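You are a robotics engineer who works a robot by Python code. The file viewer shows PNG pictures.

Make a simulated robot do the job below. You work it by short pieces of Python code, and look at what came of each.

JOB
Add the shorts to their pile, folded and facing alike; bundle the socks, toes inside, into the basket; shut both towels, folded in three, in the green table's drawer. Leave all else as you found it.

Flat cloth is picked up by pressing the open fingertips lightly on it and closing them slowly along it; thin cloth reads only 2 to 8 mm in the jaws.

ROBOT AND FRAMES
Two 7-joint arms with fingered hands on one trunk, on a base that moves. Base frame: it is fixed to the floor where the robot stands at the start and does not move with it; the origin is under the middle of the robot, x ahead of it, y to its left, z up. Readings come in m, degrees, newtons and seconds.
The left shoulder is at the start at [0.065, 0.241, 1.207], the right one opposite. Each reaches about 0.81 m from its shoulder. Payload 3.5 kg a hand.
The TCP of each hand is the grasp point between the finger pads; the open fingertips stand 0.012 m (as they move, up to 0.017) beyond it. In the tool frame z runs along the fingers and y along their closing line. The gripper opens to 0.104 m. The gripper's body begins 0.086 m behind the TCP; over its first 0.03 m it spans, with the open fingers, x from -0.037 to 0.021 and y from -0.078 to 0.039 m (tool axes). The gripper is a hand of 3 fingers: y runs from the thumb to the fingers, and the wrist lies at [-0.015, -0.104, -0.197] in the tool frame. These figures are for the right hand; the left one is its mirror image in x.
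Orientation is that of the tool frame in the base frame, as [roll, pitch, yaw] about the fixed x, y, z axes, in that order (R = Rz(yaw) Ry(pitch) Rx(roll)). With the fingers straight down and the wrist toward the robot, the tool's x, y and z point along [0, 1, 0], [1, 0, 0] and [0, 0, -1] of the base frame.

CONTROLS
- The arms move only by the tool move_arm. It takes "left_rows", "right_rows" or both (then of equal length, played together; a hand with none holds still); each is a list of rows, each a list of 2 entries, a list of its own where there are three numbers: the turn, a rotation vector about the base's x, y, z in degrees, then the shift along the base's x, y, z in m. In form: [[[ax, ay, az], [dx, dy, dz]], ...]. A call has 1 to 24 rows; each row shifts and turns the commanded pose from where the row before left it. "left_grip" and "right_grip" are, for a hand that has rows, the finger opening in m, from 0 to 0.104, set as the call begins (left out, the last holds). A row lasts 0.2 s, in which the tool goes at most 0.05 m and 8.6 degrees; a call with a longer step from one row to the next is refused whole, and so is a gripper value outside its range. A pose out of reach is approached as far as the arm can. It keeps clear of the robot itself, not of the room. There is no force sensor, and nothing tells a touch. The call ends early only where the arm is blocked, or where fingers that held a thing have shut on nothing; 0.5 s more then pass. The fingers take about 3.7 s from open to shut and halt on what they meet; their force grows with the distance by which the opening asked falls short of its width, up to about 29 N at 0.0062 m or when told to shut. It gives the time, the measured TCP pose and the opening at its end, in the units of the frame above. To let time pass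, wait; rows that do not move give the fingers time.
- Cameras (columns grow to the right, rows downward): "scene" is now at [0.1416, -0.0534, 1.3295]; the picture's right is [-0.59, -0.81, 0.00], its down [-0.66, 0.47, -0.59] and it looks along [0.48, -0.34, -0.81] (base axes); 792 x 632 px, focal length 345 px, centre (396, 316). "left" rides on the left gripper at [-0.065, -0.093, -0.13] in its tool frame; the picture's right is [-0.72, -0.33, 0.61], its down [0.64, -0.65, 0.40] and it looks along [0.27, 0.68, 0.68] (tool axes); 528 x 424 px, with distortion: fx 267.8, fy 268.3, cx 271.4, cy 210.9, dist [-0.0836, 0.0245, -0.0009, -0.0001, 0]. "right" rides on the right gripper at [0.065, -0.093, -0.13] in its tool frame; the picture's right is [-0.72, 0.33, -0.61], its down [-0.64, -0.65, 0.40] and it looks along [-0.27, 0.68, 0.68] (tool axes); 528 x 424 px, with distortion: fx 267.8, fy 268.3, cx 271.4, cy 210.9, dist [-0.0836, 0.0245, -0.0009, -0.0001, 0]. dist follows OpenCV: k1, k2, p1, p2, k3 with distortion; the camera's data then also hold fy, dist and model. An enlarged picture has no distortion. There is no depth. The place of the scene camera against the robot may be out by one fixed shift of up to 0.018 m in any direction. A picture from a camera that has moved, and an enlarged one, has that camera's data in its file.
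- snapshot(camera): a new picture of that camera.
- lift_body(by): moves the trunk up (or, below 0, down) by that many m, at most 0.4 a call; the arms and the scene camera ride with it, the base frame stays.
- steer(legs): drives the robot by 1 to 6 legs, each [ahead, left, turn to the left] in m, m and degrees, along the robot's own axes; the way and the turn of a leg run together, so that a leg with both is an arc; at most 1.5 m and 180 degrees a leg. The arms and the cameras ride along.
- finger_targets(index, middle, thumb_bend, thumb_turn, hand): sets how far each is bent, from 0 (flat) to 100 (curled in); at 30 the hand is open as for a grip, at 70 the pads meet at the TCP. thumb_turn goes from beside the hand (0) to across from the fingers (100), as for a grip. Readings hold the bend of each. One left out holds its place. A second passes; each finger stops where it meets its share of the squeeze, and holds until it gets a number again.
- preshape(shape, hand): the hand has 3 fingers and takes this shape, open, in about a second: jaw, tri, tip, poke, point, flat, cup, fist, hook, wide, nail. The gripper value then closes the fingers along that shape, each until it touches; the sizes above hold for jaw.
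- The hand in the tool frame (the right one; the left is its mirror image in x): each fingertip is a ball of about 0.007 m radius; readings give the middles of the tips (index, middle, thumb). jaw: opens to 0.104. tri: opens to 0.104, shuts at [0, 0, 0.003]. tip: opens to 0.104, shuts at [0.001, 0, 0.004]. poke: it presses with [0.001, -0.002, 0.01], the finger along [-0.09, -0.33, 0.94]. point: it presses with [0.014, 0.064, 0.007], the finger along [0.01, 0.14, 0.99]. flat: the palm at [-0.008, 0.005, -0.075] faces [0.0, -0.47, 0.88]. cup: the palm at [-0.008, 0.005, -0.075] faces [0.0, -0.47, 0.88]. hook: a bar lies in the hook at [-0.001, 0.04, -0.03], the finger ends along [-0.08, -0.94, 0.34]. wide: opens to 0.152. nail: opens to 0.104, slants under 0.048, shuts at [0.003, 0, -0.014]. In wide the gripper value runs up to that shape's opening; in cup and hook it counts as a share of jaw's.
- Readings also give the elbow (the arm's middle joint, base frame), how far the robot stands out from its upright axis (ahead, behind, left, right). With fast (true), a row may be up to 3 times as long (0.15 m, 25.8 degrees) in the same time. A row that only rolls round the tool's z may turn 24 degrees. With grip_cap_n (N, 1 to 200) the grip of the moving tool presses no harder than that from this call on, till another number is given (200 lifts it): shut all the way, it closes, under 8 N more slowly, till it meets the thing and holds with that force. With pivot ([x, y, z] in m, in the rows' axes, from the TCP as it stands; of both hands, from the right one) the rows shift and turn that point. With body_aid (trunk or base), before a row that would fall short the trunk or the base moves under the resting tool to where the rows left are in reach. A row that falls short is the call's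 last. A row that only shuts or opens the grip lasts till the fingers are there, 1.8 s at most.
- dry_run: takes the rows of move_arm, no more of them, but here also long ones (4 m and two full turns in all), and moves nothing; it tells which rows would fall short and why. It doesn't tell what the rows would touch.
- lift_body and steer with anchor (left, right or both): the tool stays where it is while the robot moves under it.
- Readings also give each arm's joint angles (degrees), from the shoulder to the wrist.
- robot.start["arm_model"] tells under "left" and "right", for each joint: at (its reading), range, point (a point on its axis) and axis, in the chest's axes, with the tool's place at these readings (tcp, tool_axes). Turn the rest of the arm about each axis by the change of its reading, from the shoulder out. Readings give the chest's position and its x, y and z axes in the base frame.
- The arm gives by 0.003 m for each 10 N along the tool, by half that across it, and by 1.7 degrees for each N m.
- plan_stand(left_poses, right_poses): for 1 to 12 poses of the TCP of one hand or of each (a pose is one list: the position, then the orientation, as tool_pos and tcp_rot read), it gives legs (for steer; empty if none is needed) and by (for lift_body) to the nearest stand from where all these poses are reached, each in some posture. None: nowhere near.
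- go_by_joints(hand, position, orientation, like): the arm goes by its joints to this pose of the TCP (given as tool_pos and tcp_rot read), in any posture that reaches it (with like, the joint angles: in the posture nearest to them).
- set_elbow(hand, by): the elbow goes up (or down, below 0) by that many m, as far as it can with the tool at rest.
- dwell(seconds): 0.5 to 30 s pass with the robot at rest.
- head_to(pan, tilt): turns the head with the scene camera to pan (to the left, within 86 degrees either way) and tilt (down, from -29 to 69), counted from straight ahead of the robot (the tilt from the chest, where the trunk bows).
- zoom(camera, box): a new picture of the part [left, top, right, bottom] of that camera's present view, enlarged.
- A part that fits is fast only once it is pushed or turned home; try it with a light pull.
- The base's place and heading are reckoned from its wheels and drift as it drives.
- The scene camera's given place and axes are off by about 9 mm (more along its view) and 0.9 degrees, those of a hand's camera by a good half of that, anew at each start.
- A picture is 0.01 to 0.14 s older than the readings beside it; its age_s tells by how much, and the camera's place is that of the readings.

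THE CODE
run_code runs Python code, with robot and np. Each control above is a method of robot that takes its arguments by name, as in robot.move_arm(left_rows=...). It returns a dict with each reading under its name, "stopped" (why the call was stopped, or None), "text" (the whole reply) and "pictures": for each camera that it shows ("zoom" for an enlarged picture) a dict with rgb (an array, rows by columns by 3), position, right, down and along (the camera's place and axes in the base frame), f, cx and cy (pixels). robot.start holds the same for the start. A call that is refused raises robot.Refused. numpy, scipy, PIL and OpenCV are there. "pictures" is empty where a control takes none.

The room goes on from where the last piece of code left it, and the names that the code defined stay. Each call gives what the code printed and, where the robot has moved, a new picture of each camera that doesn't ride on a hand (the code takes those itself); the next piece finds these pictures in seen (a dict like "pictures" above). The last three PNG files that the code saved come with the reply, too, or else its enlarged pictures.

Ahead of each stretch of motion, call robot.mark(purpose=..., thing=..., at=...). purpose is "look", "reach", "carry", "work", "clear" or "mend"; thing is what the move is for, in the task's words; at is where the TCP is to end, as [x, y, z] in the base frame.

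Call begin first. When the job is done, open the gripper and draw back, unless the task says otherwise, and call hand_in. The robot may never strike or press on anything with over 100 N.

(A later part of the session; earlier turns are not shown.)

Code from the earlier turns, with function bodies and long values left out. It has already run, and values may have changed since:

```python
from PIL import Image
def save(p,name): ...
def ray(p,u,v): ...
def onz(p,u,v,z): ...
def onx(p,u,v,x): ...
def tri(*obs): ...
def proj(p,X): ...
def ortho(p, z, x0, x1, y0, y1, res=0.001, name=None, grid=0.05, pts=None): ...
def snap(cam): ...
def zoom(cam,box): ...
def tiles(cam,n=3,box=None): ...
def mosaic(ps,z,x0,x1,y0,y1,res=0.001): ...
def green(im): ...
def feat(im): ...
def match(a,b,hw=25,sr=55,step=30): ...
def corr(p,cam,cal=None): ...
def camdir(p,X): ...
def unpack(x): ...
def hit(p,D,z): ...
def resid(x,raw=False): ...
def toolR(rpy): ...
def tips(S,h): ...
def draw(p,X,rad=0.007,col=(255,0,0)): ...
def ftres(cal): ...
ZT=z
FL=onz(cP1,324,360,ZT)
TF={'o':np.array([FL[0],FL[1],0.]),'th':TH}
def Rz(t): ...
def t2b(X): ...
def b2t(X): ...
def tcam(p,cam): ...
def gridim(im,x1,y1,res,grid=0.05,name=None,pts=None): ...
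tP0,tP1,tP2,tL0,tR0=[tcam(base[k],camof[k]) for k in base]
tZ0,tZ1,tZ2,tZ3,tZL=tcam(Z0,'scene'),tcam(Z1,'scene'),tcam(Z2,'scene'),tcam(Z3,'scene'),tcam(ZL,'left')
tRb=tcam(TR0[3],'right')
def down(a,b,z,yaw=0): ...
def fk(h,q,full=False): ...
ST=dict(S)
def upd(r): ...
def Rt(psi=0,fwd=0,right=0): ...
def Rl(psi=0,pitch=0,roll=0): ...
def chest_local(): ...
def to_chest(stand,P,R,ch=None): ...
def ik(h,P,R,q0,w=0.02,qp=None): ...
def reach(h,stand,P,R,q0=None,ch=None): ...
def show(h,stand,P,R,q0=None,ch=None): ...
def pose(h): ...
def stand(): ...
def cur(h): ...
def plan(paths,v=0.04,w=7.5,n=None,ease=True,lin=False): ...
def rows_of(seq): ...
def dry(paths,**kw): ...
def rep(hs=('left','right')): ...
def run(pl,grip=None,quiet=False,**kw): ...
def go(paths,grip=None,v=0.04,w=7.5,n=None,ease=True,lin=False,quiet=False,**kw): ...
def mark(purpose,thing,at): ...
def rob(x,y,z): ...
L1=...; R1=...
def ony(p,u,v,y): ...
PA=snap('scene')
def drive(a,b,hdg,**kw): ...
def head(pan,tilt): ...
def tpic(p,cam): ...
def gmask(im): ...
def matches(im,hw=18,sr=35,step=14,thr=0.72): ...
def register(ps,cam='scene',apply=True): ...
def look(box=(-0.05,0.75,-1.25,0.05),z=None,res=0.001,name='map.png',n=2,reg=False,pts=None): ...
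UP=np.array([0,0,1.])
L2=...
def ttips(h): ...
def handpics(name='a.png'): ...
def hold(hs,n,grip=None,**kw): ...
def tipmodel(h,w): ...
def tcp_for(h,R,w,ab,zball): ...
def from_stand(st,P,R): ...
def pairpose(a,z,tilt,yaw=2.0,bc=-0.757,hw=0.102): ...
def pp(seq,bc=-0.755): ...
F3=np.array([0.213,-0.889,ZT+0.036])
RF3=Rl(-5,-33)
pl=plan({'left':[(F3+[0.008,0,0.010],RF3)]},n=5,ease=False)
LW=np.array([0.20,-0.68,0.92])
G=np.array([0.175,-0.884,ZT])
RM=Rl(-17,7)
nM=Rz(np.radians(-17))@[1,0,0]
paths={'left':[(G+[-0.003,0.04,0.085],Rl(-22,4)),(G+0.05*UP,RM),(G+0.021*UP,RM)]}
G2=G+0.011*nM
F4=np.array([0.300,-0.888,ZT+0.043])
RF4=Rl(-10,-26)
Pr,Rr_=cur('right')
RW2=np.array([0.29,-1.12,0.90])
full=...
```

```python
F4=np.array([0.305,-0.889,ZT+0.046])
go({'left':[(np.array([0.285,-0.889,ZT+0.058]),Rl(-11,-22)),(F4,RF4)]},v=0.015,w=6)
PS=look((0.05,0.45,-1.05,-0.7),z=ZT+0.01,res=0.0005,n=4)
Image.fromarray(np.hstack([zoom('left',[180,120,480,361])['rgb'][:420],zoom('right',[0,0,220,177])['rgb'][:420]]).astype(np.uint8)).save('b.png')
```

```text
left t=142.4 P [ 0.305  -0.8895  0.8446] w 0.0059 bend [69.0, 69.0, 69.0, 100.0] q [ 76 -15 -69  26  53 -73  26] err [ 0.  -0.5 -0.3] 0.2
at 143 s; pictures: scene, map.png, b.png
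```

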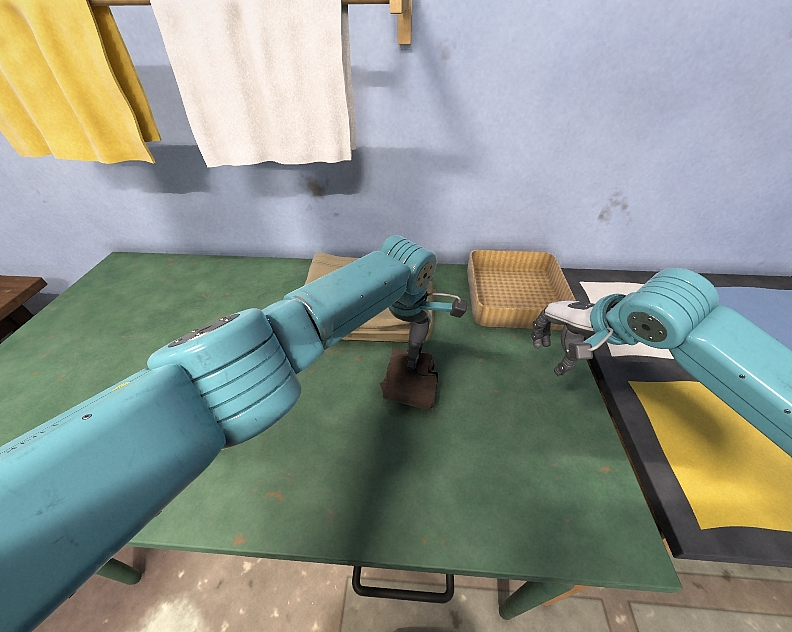

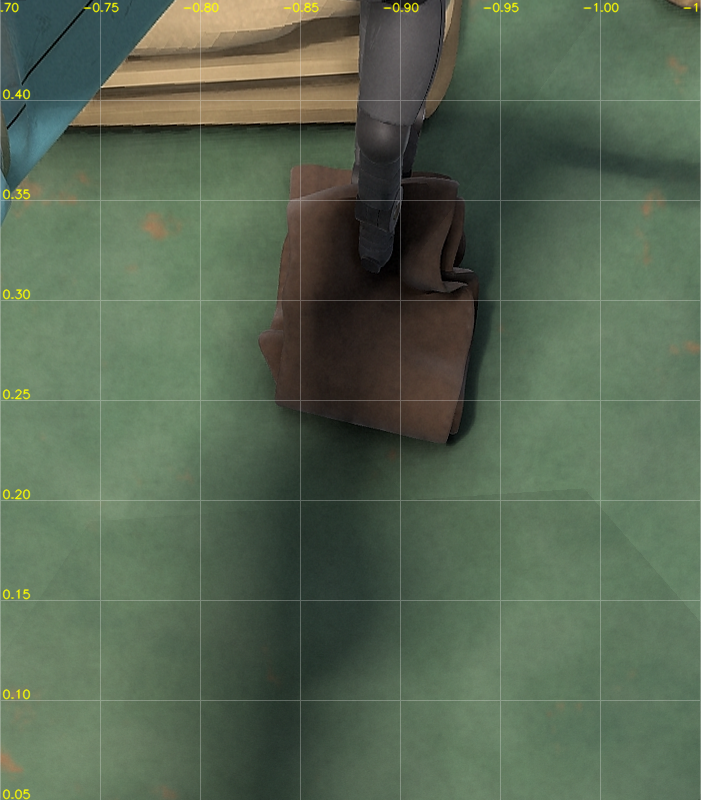

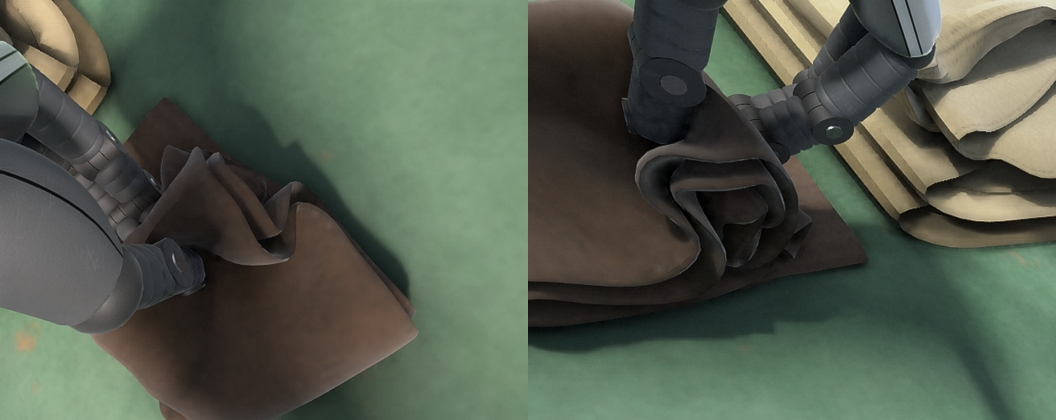

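```python
p1=[(F4+[0.005,0,0.008],Rl(-10,-24))]
LW=np.array([0.24,-0.66,0.93])
p2=[(F4+[0.012,0.002,0.045],Rl(-12,-18)),(F4+[-0.01,0.08,0.085],Rl(-25,-8)),(LW,Rt(-45))]
if dry({'left':p1+p2}):
    mark('clear','socks',LW)
    run(plan({'left':p1},n=5,ease=False),grip={'left':0.036},quiet=True)
    go({'left':p2},v=0.035)
PS=look((0.15,0.45,-1.05,-0.72),z=ZT+0.02,res=0.0004,n=5)
Image.fromarray(np.hstack([zoom('left',[210,40,390,185])['rgb'][:420],zoom('right',[0,0,220,177])['rgb'][:420]]).astype(np.uint8)).save('b.png')
```

```text
dry 9 rows: every row is in reach
left t=146.9 P [ 0.2401 -0.6594  0.9294] w 0.0385 bend [56.0, 56.0, 55.0, 100.0] q [ 75  54 -76 102  79 -51  -4] err [ 0.1  0.6 -0.6] 0.4
at 147 s; pictures: scene, map.png, b.png
```

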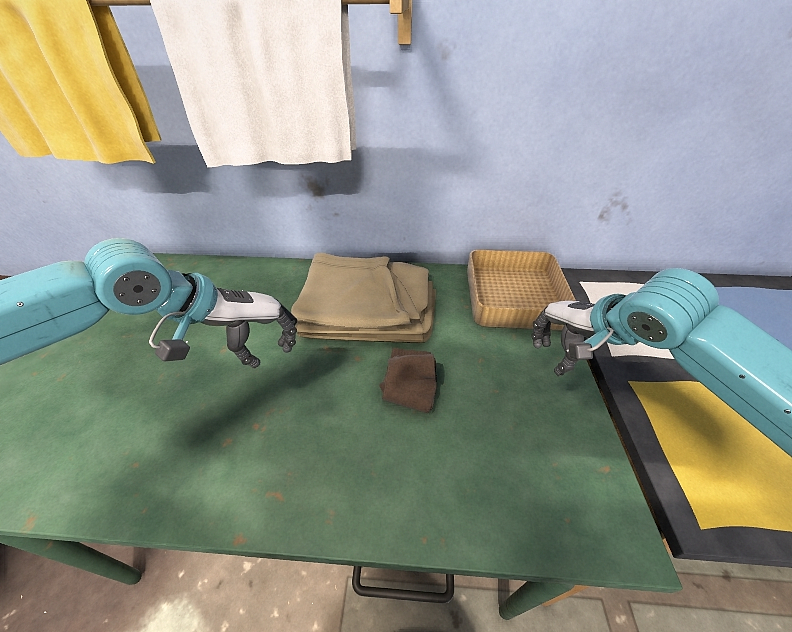

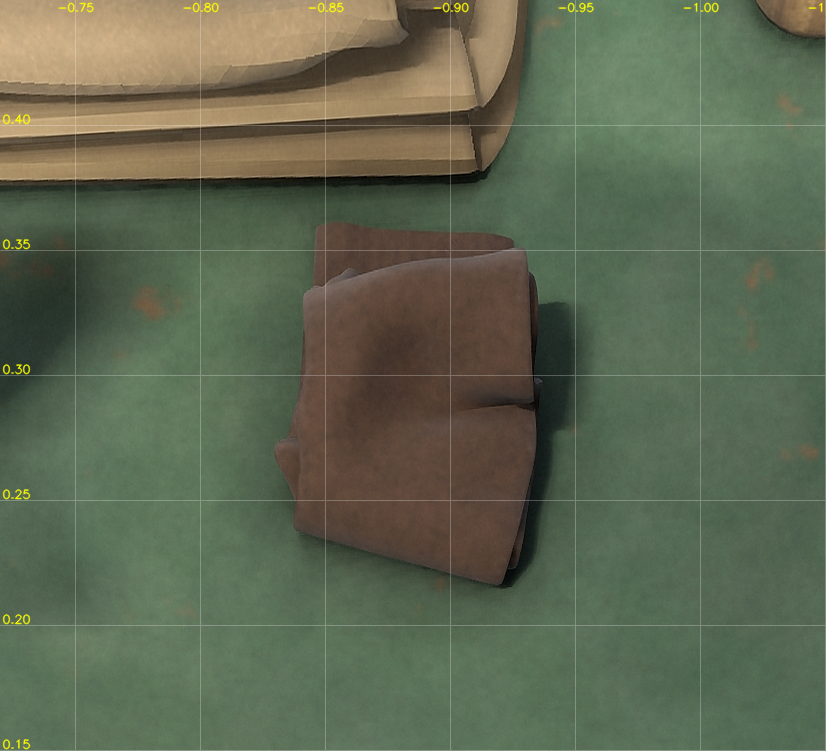

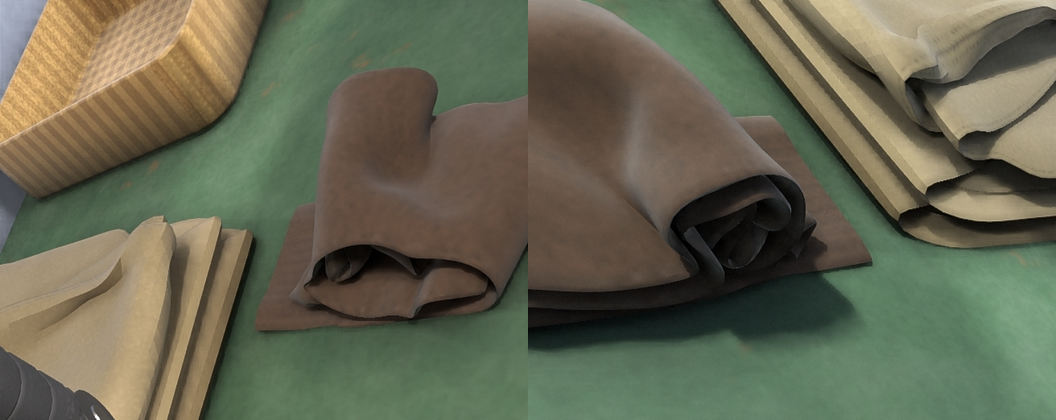

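```python
GB=np.array([0.284,-0.888,ZT]);RB=Rt(2)
paths={'right':[(GB+[0,-0.07,0.095],Rt(6)),(GB+0.065*UP,RB),(GB+0.025*UP,RB)]}
if dry(paths):
    mark('reach','socks',GB+0.015*UP)
    pl=plan(paths,v=0.022)
    run(pl,grip={'right':0.104})
    save(zoom('right',[60,100,400,373]),'a.png')
    print(ttips('right'))
```

```text
dry 9 rows: every row is in reach
right t=150.2 P [ 0.2842 -0.8886  0.8233] w 0.0966 bend [33.0, 30.0, 35.0, 98.0] q [ 47   9 -56  86   6 -82  58] err [ 0.2 -0.6 -0.6] 0.2
[[ 0.3378 -0.8807  0.819 ]
 [ 0.3439 -0.898   0.8192]
 [ 0.2253 -0.8907  0.8225]]
at 151 s; pictures: scene, a.png
```

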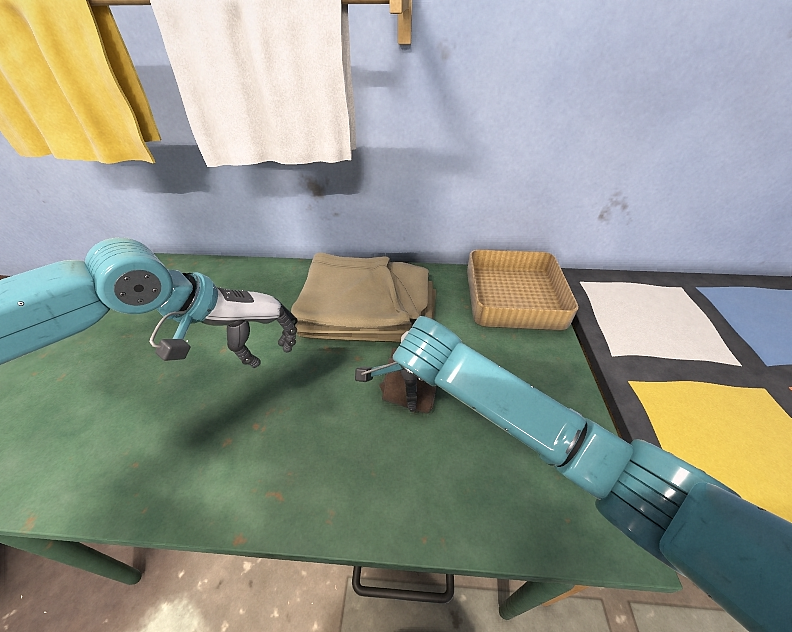

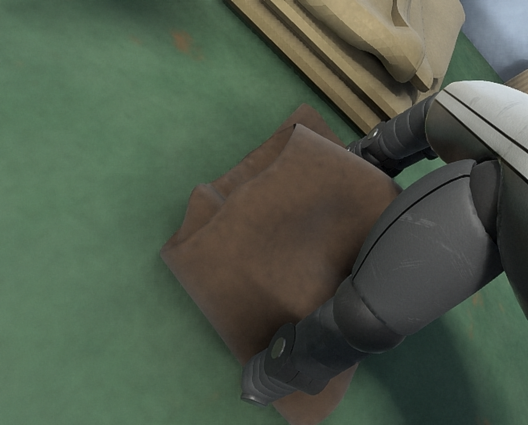

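```python
RB=Rl(2,1.5)
go({'right':[(GB+0.0145*UP,RB)]},n=2)
go({'right':[(GB+[0.006,0,0.015],RB)]},grip={'right':0.012},n=16,ease=False)
print(ST['right_fingertips'])
Image.fromarray(np.hstack([zoom('left',[210,20,390,165])['rgb'][:420],zoom('right',[60,100,400,373])['rgb'][:420]]).astype(np.uint8)).save('b.png')
```

```text
right t=153.2 P [ 0.2838 -0.8886  0.814 ] w 0.0966 bend [32.0, 30.0, 35.0, 98.0] q [ 46   9 -57  86   4 -80  59] err [-0.2 -0.6  0.6] 0.3
right t=158.3 P [ 0.2903 -0.8896  0.8138] w 0.0109 bend [67.0, 67.0, 65.0, 100.0] q [ 46   9 -56  85   4 -79  58] err [ 0.3 -1.6 -0.1] 0.4
[[0.0066, 0.011, 0.0034], [-0.0116, 0.0122, 0.0034], [0.0005, -0.0164, 0.0038]]
at 158 s; pictures: scene, b.png
```

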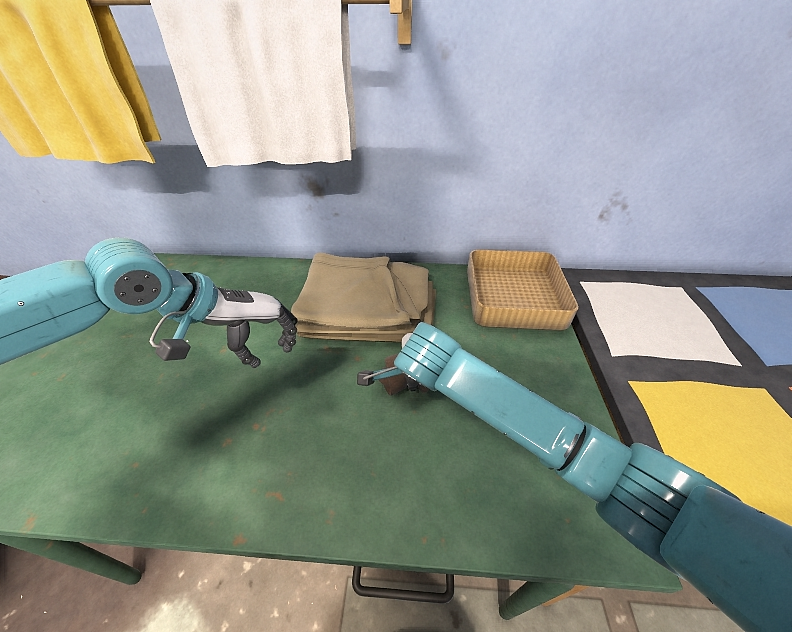

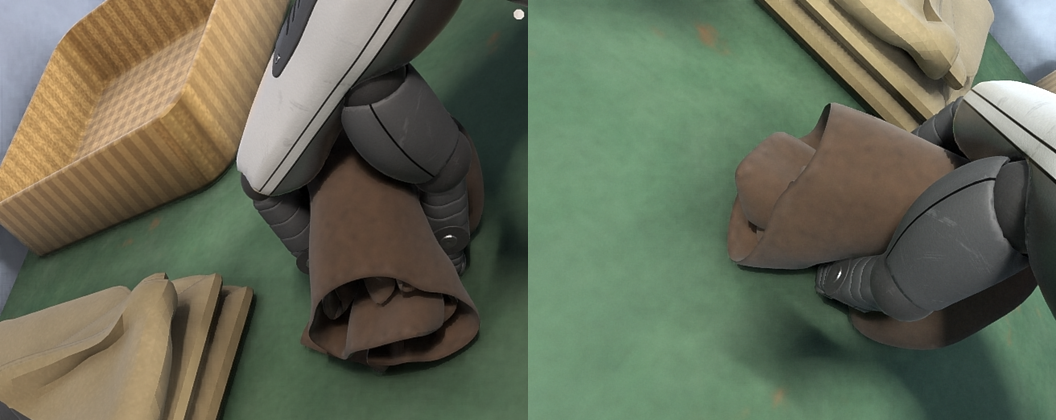

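```python
hold(['right'],2,{'right':0.004})
mark('carry','socks',[0.57,-1.135,0.825])
go({'right':[(GB+[0.004,-0.003,0.05],RB),(np.array([0.30,-1.0,0.915]),Rl(2,6)),(np.array([0.37,-1.11,0.925]),Rl(2,14))]},v=0.03)
save(zoom('right',[60,100,400,373]),'a.png')
save(zoom('left',[120,0,360,193]),'b.png')
```

```text
right t=159.4 P [ 0.2904 -0.8897  0.8137] w 0.0080 bend [70.0, 69.0, 66.0, 100.0] q [ 46   9 -56  85   4 -79  58] err [ 0.4 -1.7 -0.2] 0.3
right t=162.5 P [ 0.3705 -1.1117  0.9245] w 0.0073 bend [69.0, 68.0, 67.0, 100.0] q [ 45  40 -39 101  21 -67  43] err [ 0.5 -1.7 -0.5] 0.3
at 163 s; pictures: scene, a.png, b.png
```

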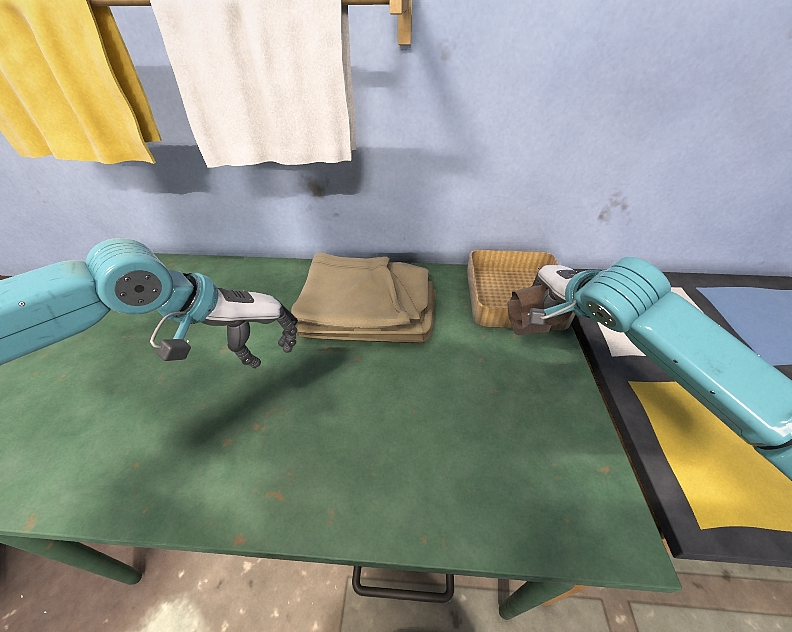

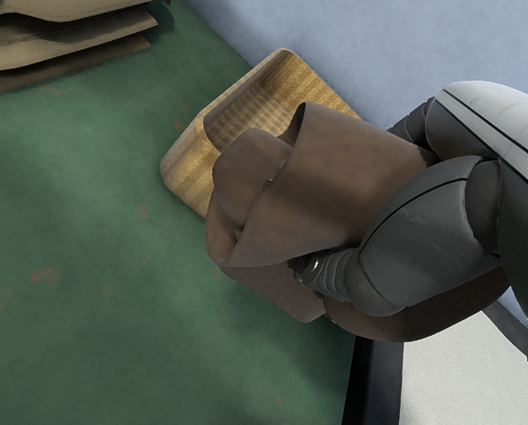

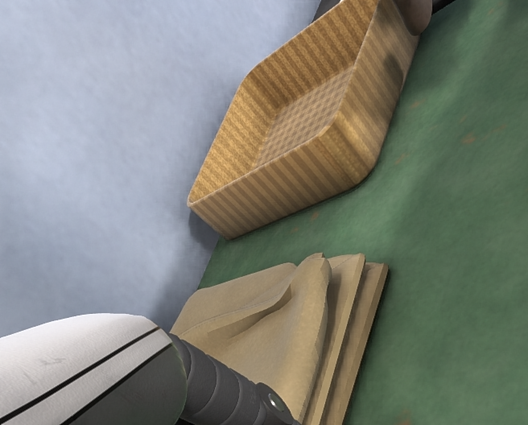

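```python
drive(-0.202,-0.895,5)
BK=np.array([0.56,-1.133,0.829]);RK=Rl(3,19)
paths={'right':[(np.array([0.54,-1.13,0.92]),Rl(3,20)),(np.array([0.583,-1.133,0.875]),Rl(3,21)),(BK,RK)]}
if dry(paths):
    go(paths,v=0.025)
    save(zoom('right',[60,100,400,373]),'a.png')
    save(zoom('scene',[480,220,660,364]),'b.png')
```

```text
drive [0.057 0.001] None stand [-0.2027 -0.8959  4.5816] t 165.3
dry 7 rows: every row is in reach
right t=168.3 P [ 0.559  -1.1334  0.8296] w 0.0073 bend [70.0, 68.0, 67.0, 100.0] q [ 58  21 -41  42  25 -27  23] err [-1.  -0.4  0.6] 0.3
at 168 s; pictures: scene, a.png, b.png
```

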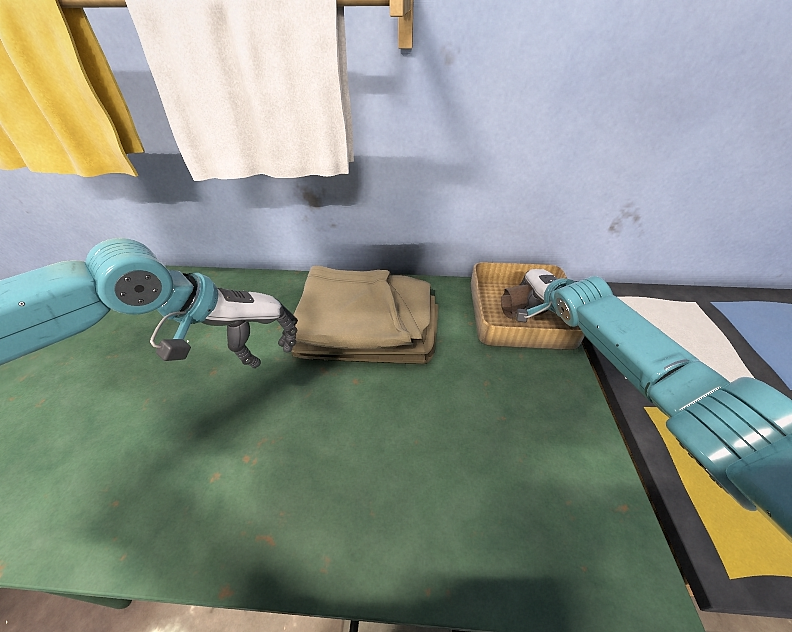

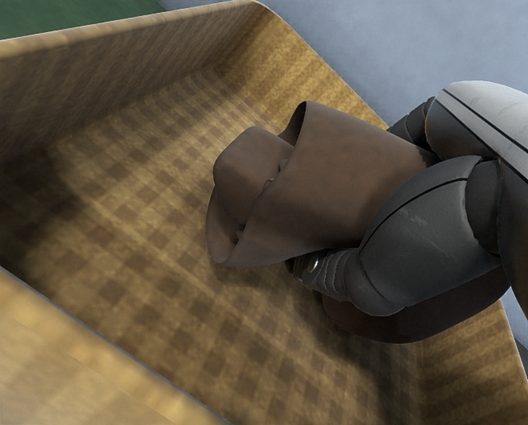

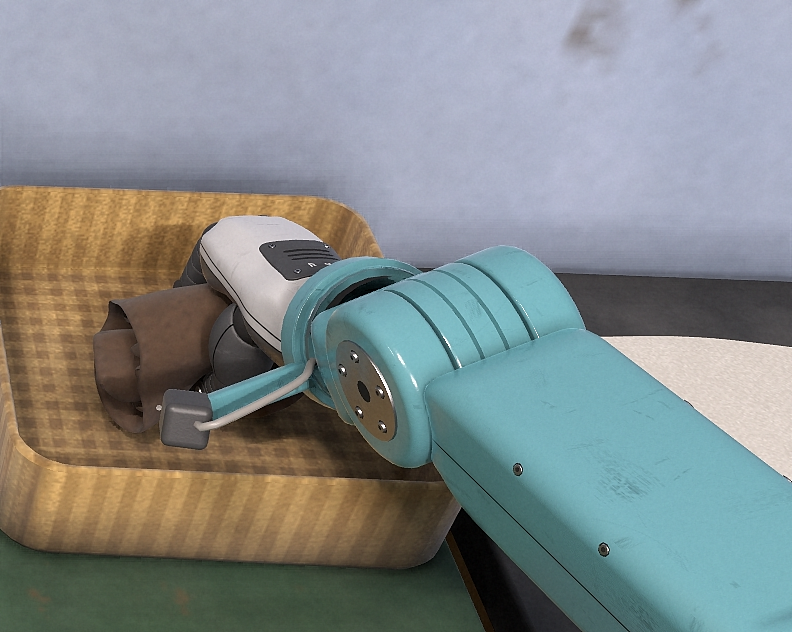

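```python
RB2=np.array([0.42,-1.10,0.975])
mark('clear','socks',RB2)
run(plan({'right':[(BK+[0.004,0,0.008],Rl(3,17))]},n=10,ease=False),grip={'right':0.078})
go({'right':[(BK+[0.002,0,0.05],Rl(3,17)),(BK+[-0.02,0.003,0.10],Rl(3,19)),(RB2,Rl(3,25))]},v=0.028)
save(zoom('right',[60,60,400,333]),'a.png')
save(zoom('scene',[450,230,610,358]),'b.png')
```

```text
right t=170.6 P [ 0.563  -1.1324  0.8373] w 0.0773 bend [40.0, 40.0, 41.0, 99.0] q [ 61  20 -42  39  29 -29  19] err [-1.   0.6  0.3] 0.2
right t=173.1 P [ 0.4197 -1.1003  0.9758] w 0.0773 bend [40.0, 40.0, 41.0, 99.0] q [ 42  43 -36 112  12 -65  48] err [-0.3 -0.3  0.8] 0.4
at 173 s; pictures: scene, a.png, b.png
```

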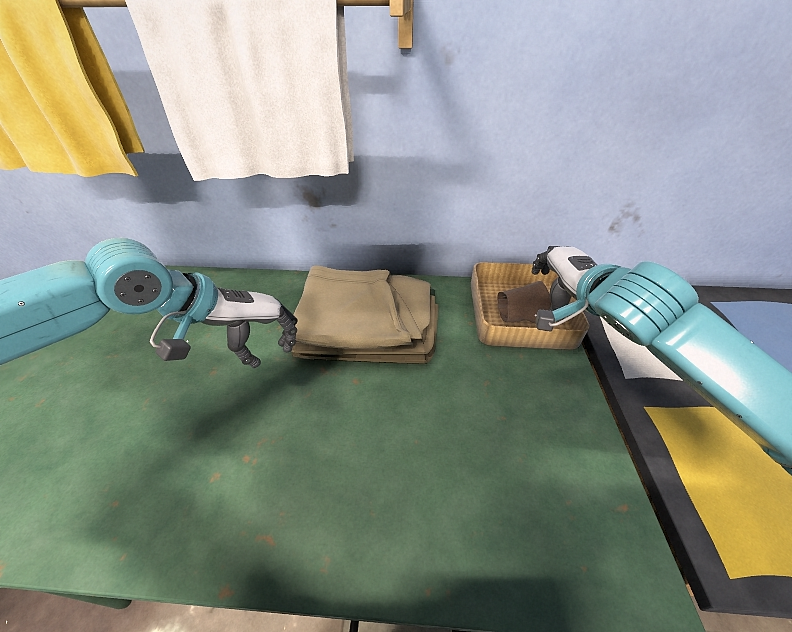

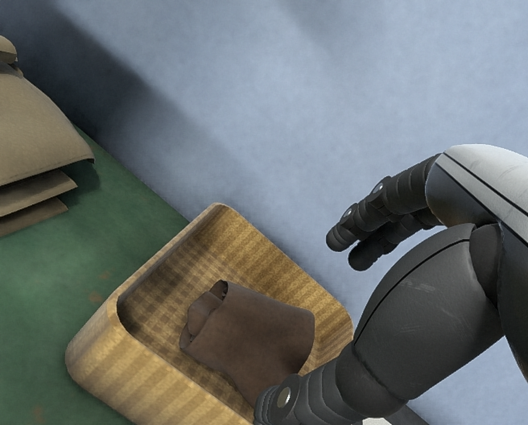

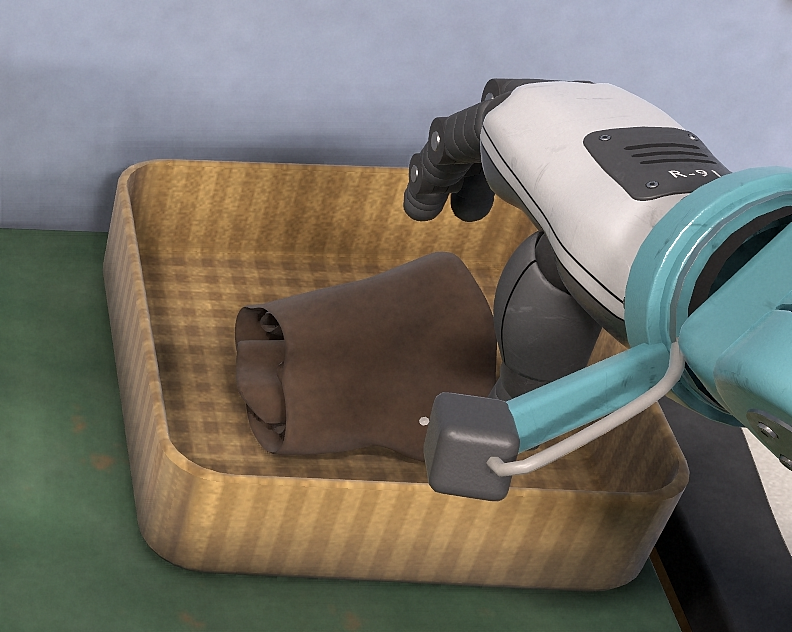

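```python
TFnow=dict(TF)
TF.update({'o':np.array([FL[0],FL[1],0.]),'th':np.radians(6.5)})
tL1=tcam(L1,'left');tR1=tcam(R1,'right');tL2=tcam(L2,'left');tA=tcam(PA,'scene')
TF.update(TFnow)
bx=(-1.6,0.4,-2.4,0.6)
a=gridim(mosaic([tL1],0.0,*bx,0.004),bx[1],bx[3],0.004,grid=0.2)
b=gridim(mosaic([tL2],0.0,*bx,0.004),bx[1],bx[3],0.004,grid=0.2)
c=gridim(mosaic([tP0],0.0,*bx,0.004),bx[1],bx[3],0.004,grid=0.2)
d=gridim(mosaic([tR0],0.0,*bx,0.004),bx[1],bx[3],0.004,grid=0.2)
Image.fromarray(np.vstack([np.hstack([a,b]),np.hstack([c,d])])).save('a.png')
print('root L',tri((tZ0,587,547),(tRb,236,232),(tP2,573,604)))
print('root R',tri((tZ0,685,476),(tP2,636,583)))
for z_ in (0.71,0.715,0.72): print(z_,'bar',onz(tZ0,612,565,z_),onz(tZ0,660,528,z_),onz(tZ0,703,497,z_),onz(tRb,250,297,z_),onz(tRb,350,380,z_))
print('front corner',onx(tP0,341,360,0.015),onx(tZ0,735,478,0.015), 'top edge',onx(tRb,200,115,0.0),onx(tRb,190,105,0.0))
```

```text
root L (array([ 0.0148, -0.8169,  0.715 ]), array([0.0011, 0.0003, 0.0009]))
root R (array([ 0.0202, -0.9661,  0.702 ]), array([0.0004, 0.0004]))
0.71 bar [-0.0154 -0.8218  0.71  ] [-0.015  -0.8889  0.71  ] [-0.0165 -0.951   0.71  ] [-0.0157 -0.8412  0.71  ] [-0.0189 -0.9228  0.71  ]
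0.715 bar [-0.0181 -0.8187  0.715 ] [-0.0177 -0.8853  0.715 ] [-0.0192 -0.9469  0.715 ] [-0.021  -0.8387  0.715 ] [-0.0242 -0.9188  0.715 ]
0.72 bar [-0.0208 -0.8157  0.72  ] [-0.0204 -0.8818  0.72  ] [-0.0219 -0.9428  0.72  ] [-0.0264 -0.8362  0.72  ] [-0.0295 -0.9149  0.72  ]
front corner [ 0.015  -0.6158  0.676 ] [ 0.015  -1.0565  0.6407] top edge [ 0.     -0.7527  0.7704] [ 0.     -0.7459  0.771 ]
at 173 s; pictures: a.png
```

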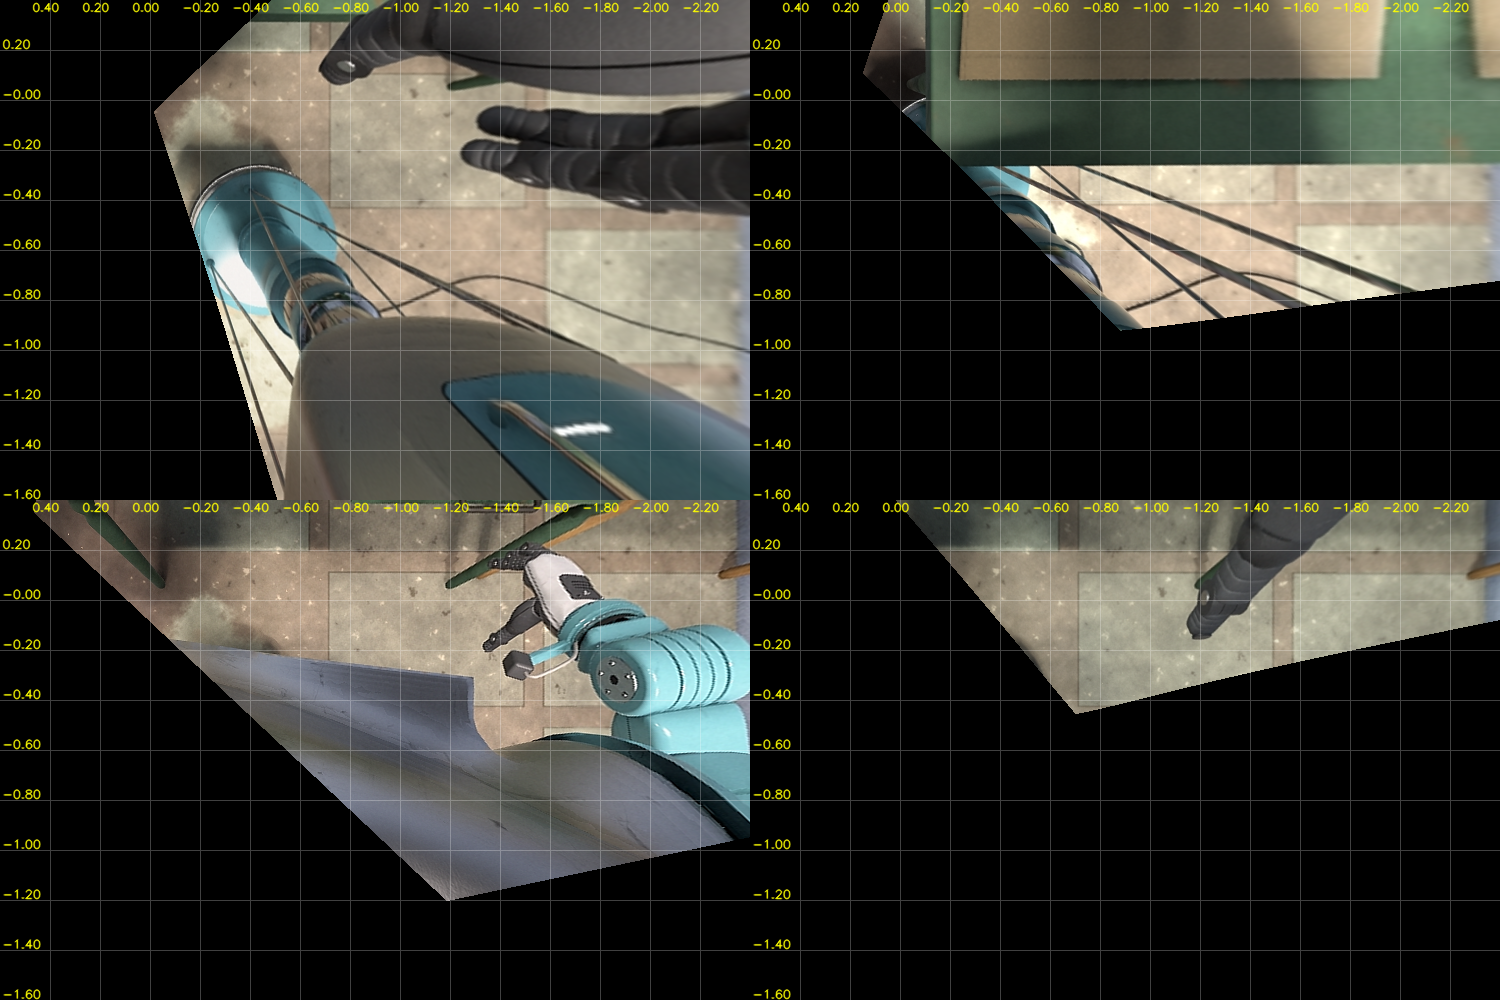

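```python
mark('reach','drawer',[-0.013,-0.887,0.709])
drive(-0.555,-0.62,0);head(-20,50)
PS=look((-0.1,0.75,-1.3,-0.3),n=3,reg=True);print(stand());rep()
q=tpic(PS[0],'scene');uv=proj(q,[-0.017,-0.887,0.711]);ZH=zoom('scene',[uv[0]-80,uv[1]-64,uv[0]+80,uv[1]+64]);tZH=tpic(ZH,'scene')
Image.fromarray(draw(tZH,np.array([[-0.017,b,0.711] for b in(-0.83,-0.887,-0.94)]+[[0.015,-0.817,0.711],[0.015,-0.955,0.711]]),0.0055)).save('a.png')
uv=proj(q,[0.015,-0.887,0.711]);ZD=zoom('scene',[uv[0]-170,uv[1]-135,uv[0]+170,uv[1]+136]);tZD=tpic(ZD,'scene');save(ZD,'b.png')
```

```text
drive [-0.341  0.29 ] None stand [-0.5571 -0.6144  0.3816] t 176.0
reg n 529/630 scale 1.0012 dth -0.11 shift at centre [ 0.7 -7.1] mm centre [ 0.42 -0.59]
[-0.5567 -0.6195  0.276 ]
left t=177.2 P [-0.0345 -0.4183  0.9295] w 0.0385 bend [56.0, 56.0, 55.0, 100.0] q [ 75  54 -76 102  79 -52  -4]
right t=177.2 P [ 0.0512 -0.8714  0.9756] w 0.0773 bend [40.0, 40.0, 41.0, 99.0] q [ 42  43 -36 112  12 -65  48]
at 177 s; pictures: scene, map.png, a.png, b.png
```

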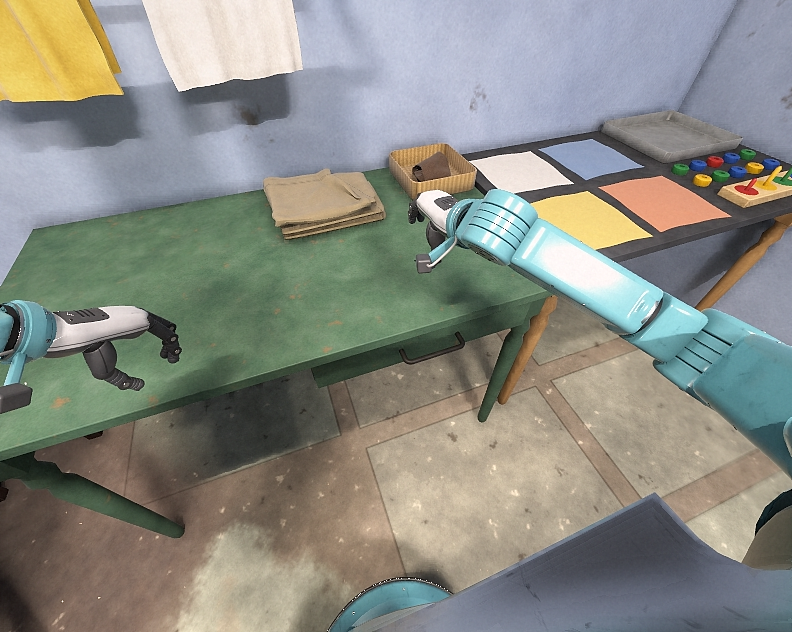

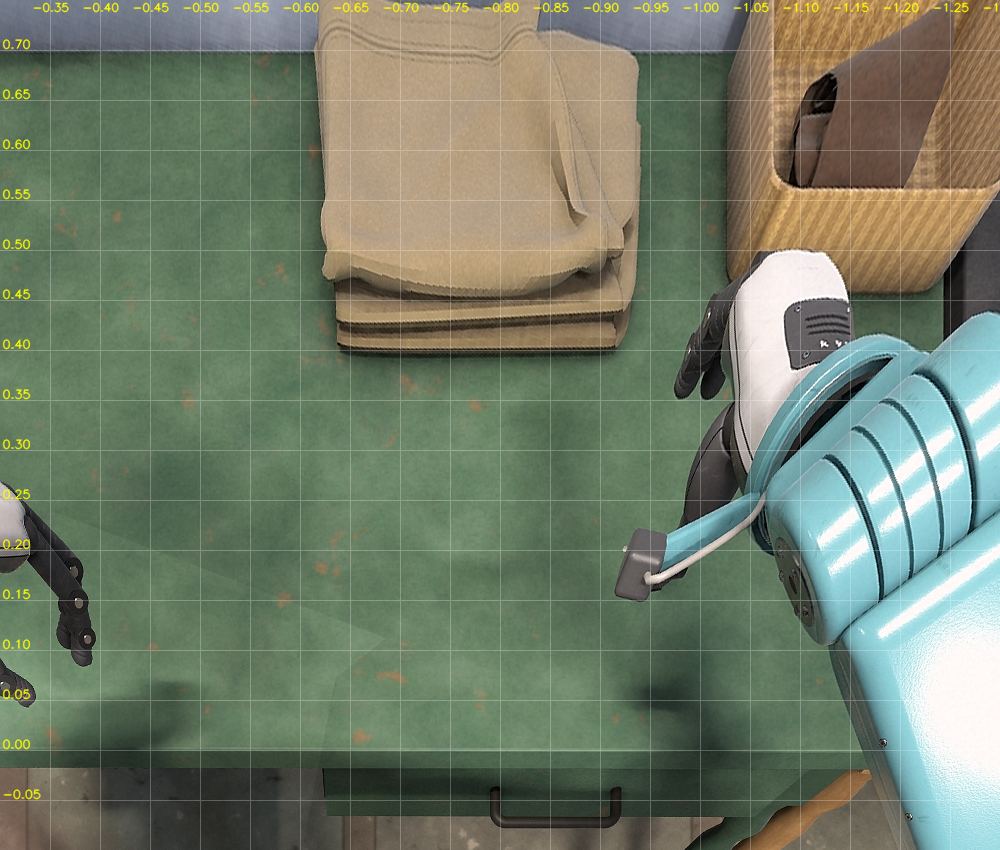

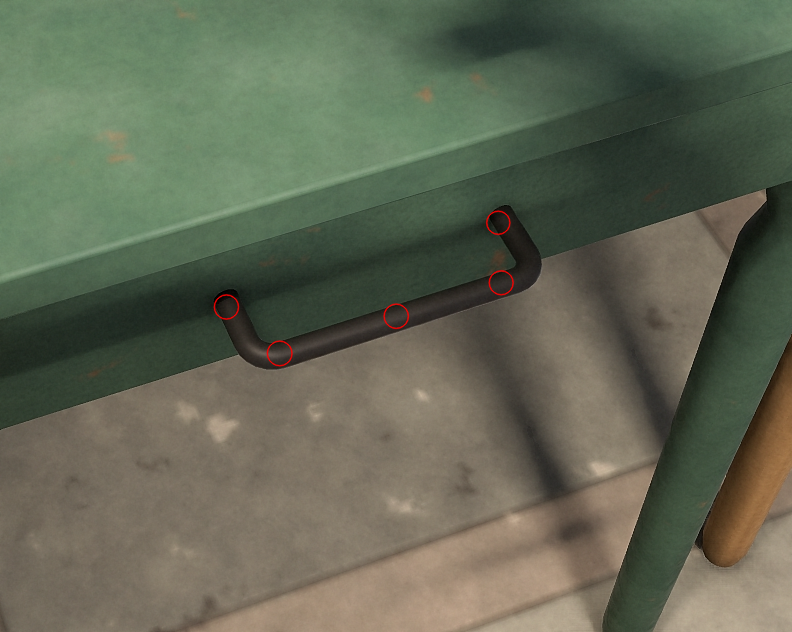

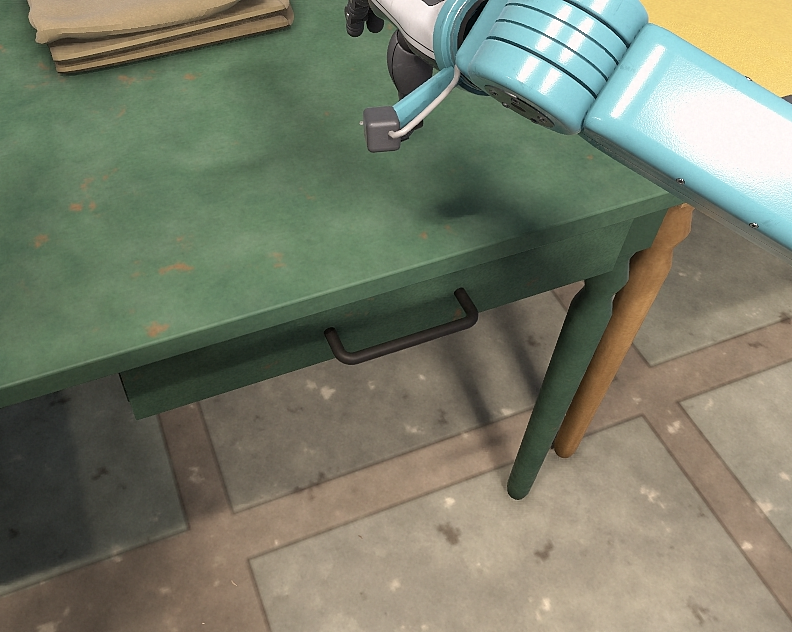

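```python
BAR=np.array([-0.017,-0.887,0.711]);RD=Rt(0,56);zd=RD[:,2]
GD=BAR+0.005*zd
pre=GD-0.06*zd
paths={'right':[(np.array([-0.05,-0.88,0.90]),Rt(0,38)),(np.array([-0.075,-0.885,0.80]),Rt(0,50)),(pre,RD)]}
full={'right':paths['right']+[(GD,RD),(GD-[0.15,0,0],RD),(GD-[0.31,0,0],Rt(0,45))]}
dry(full)
if dry(paths):
    go(paths,grip={'right':0.032},v=0.035)
    RP=snap('right');tRP=tpic(RP,'right');uv=proj(tRP,BAR);print(uv)
    ZR=zoom('right',[120,110,420,351]);tZR=tpic(ZR,'right')
    Image.fromarray(draw(tZR,np.array([[-0.017,b,0.711] for b in(-0.83,-0.86,-0.887,-0.91,-0.94)]+[[0.018,-0.817,0.711],[0.018,-0.955,0.711]]),0.0058)).save('a.png')
    save(RP,'b.png');print(ST['right_elbow'])
```

```text
dry 20 rows: every row is in reach
dry 9 rows: every row is in reach
right t=180.3 P [-0.062  -0.8874  0.7417] w 0.0311 bend [58.0, 58.0, 59.0, 100.0] q [   3   30  -37   78 -112  -45  145] err [ 0.6 -0.4 -0.1] 0.2
[224.748  282.0383]
[0.073, -0.62, 0.938]
at 180 s; pictures: scene, a.png, b.png
```

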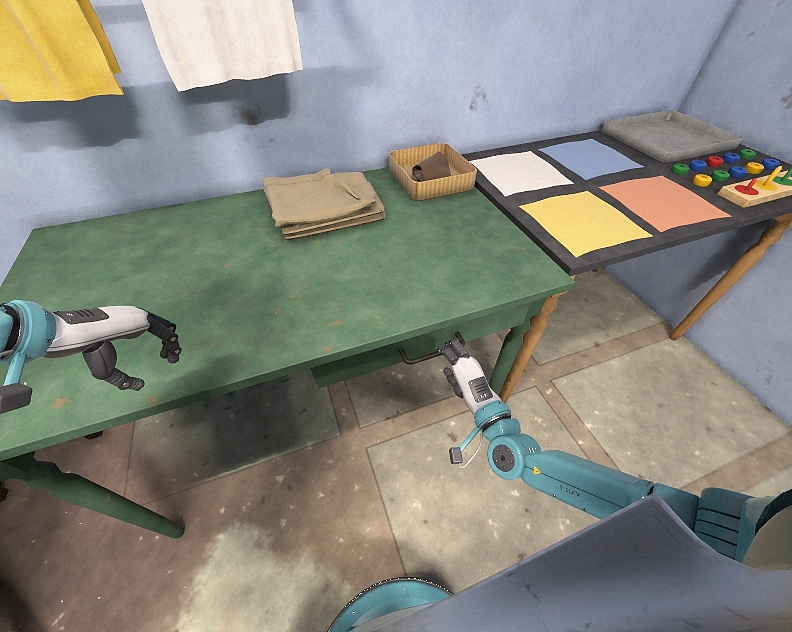

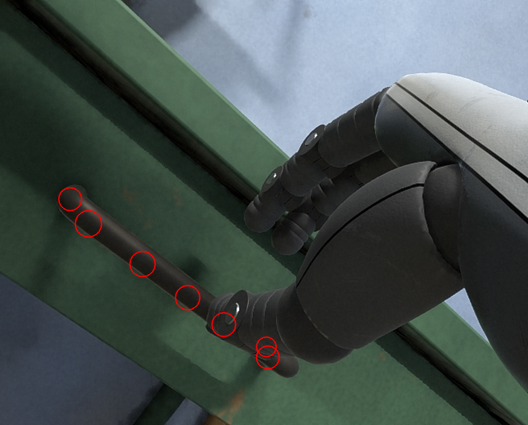

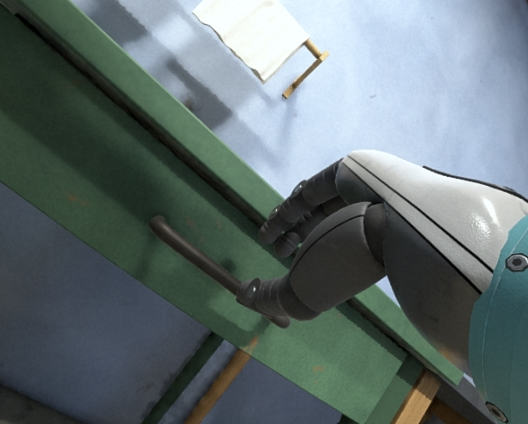

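```python
BAR=np.array([-0.018,-0.887,0.7125]);GD=BAR+0.005*zd
go({'right':[(GD,RD)]},v=0.018)
hold(['right'],5,{'right':0})
save(zoom('right',[120,110,420,351]),'a.png')
mark('work','drawer',GD-[0.30,0,0])
go({'right':[(GD-[0.03,0,0],RD)]},v=0.01)
save(snap('right'),'b.png')
```

```text
right t=181.8 P [-0.0141 -0.8878  0.7094] w 0.0311 bend [58.0, 58.0, 59.0, 100.0] q [  16   24  -43   56 -117  -48  156] err [-0.2 -0.8 -0.3] 0.1
right t=183.9 P [-0.0122 -0.888   0.7053] w 0.0014 bend [71.0, 72.0, 69.0, 100.0] q [  16   24  -43   55 -118  -48  157] err [ 1.6 -1.  -4.4] 0.4
right t=185.4 P [-0.0421 -0.888   0.705 ] w 0.0010 bend [71.0, 72.0, 69.0, 100.0] q [  11   26  -43   61 -116  -49  154] err [ 1.7 -1.  -4.7] 0.3
at 185 s; pictures: scene, a.png, b.png
```

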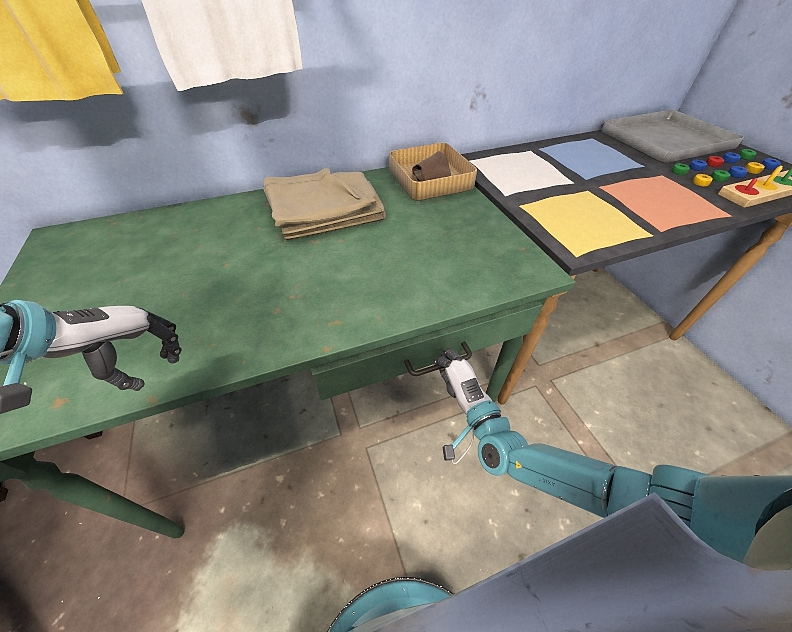

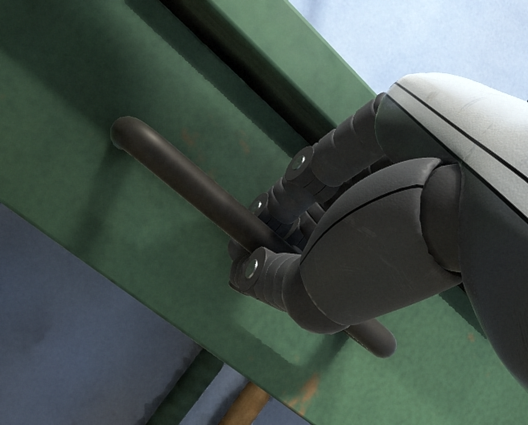

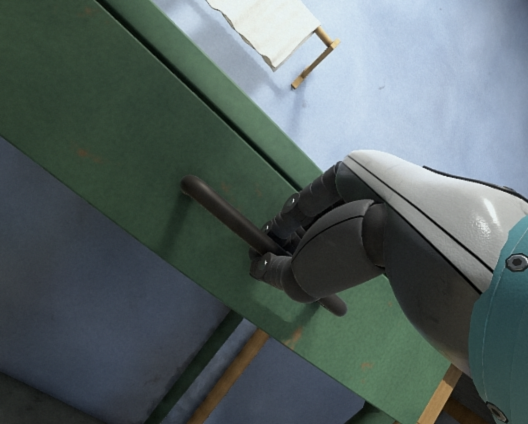

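```python
GD2=GD+[0,-0.001,-0.005]
go({'right':[(GD2-[0.05,0,0],RD),(GD2-[0.20,0,0],RD)]},v=0.022)
save(zoom('scene',[280,240,620,511]),'a.png')
```

```text
right t=187.6 P [-0.2119 -0.8881  0.7032] w 0.0000 bend [71.0, 72.0, 70.0, 100.0] q [ -13   33  -43   78 -118  -64  150] err [ 1.9 -0.1 -1.5] 0.3
at 188 s; pictures: scene, a.png
```

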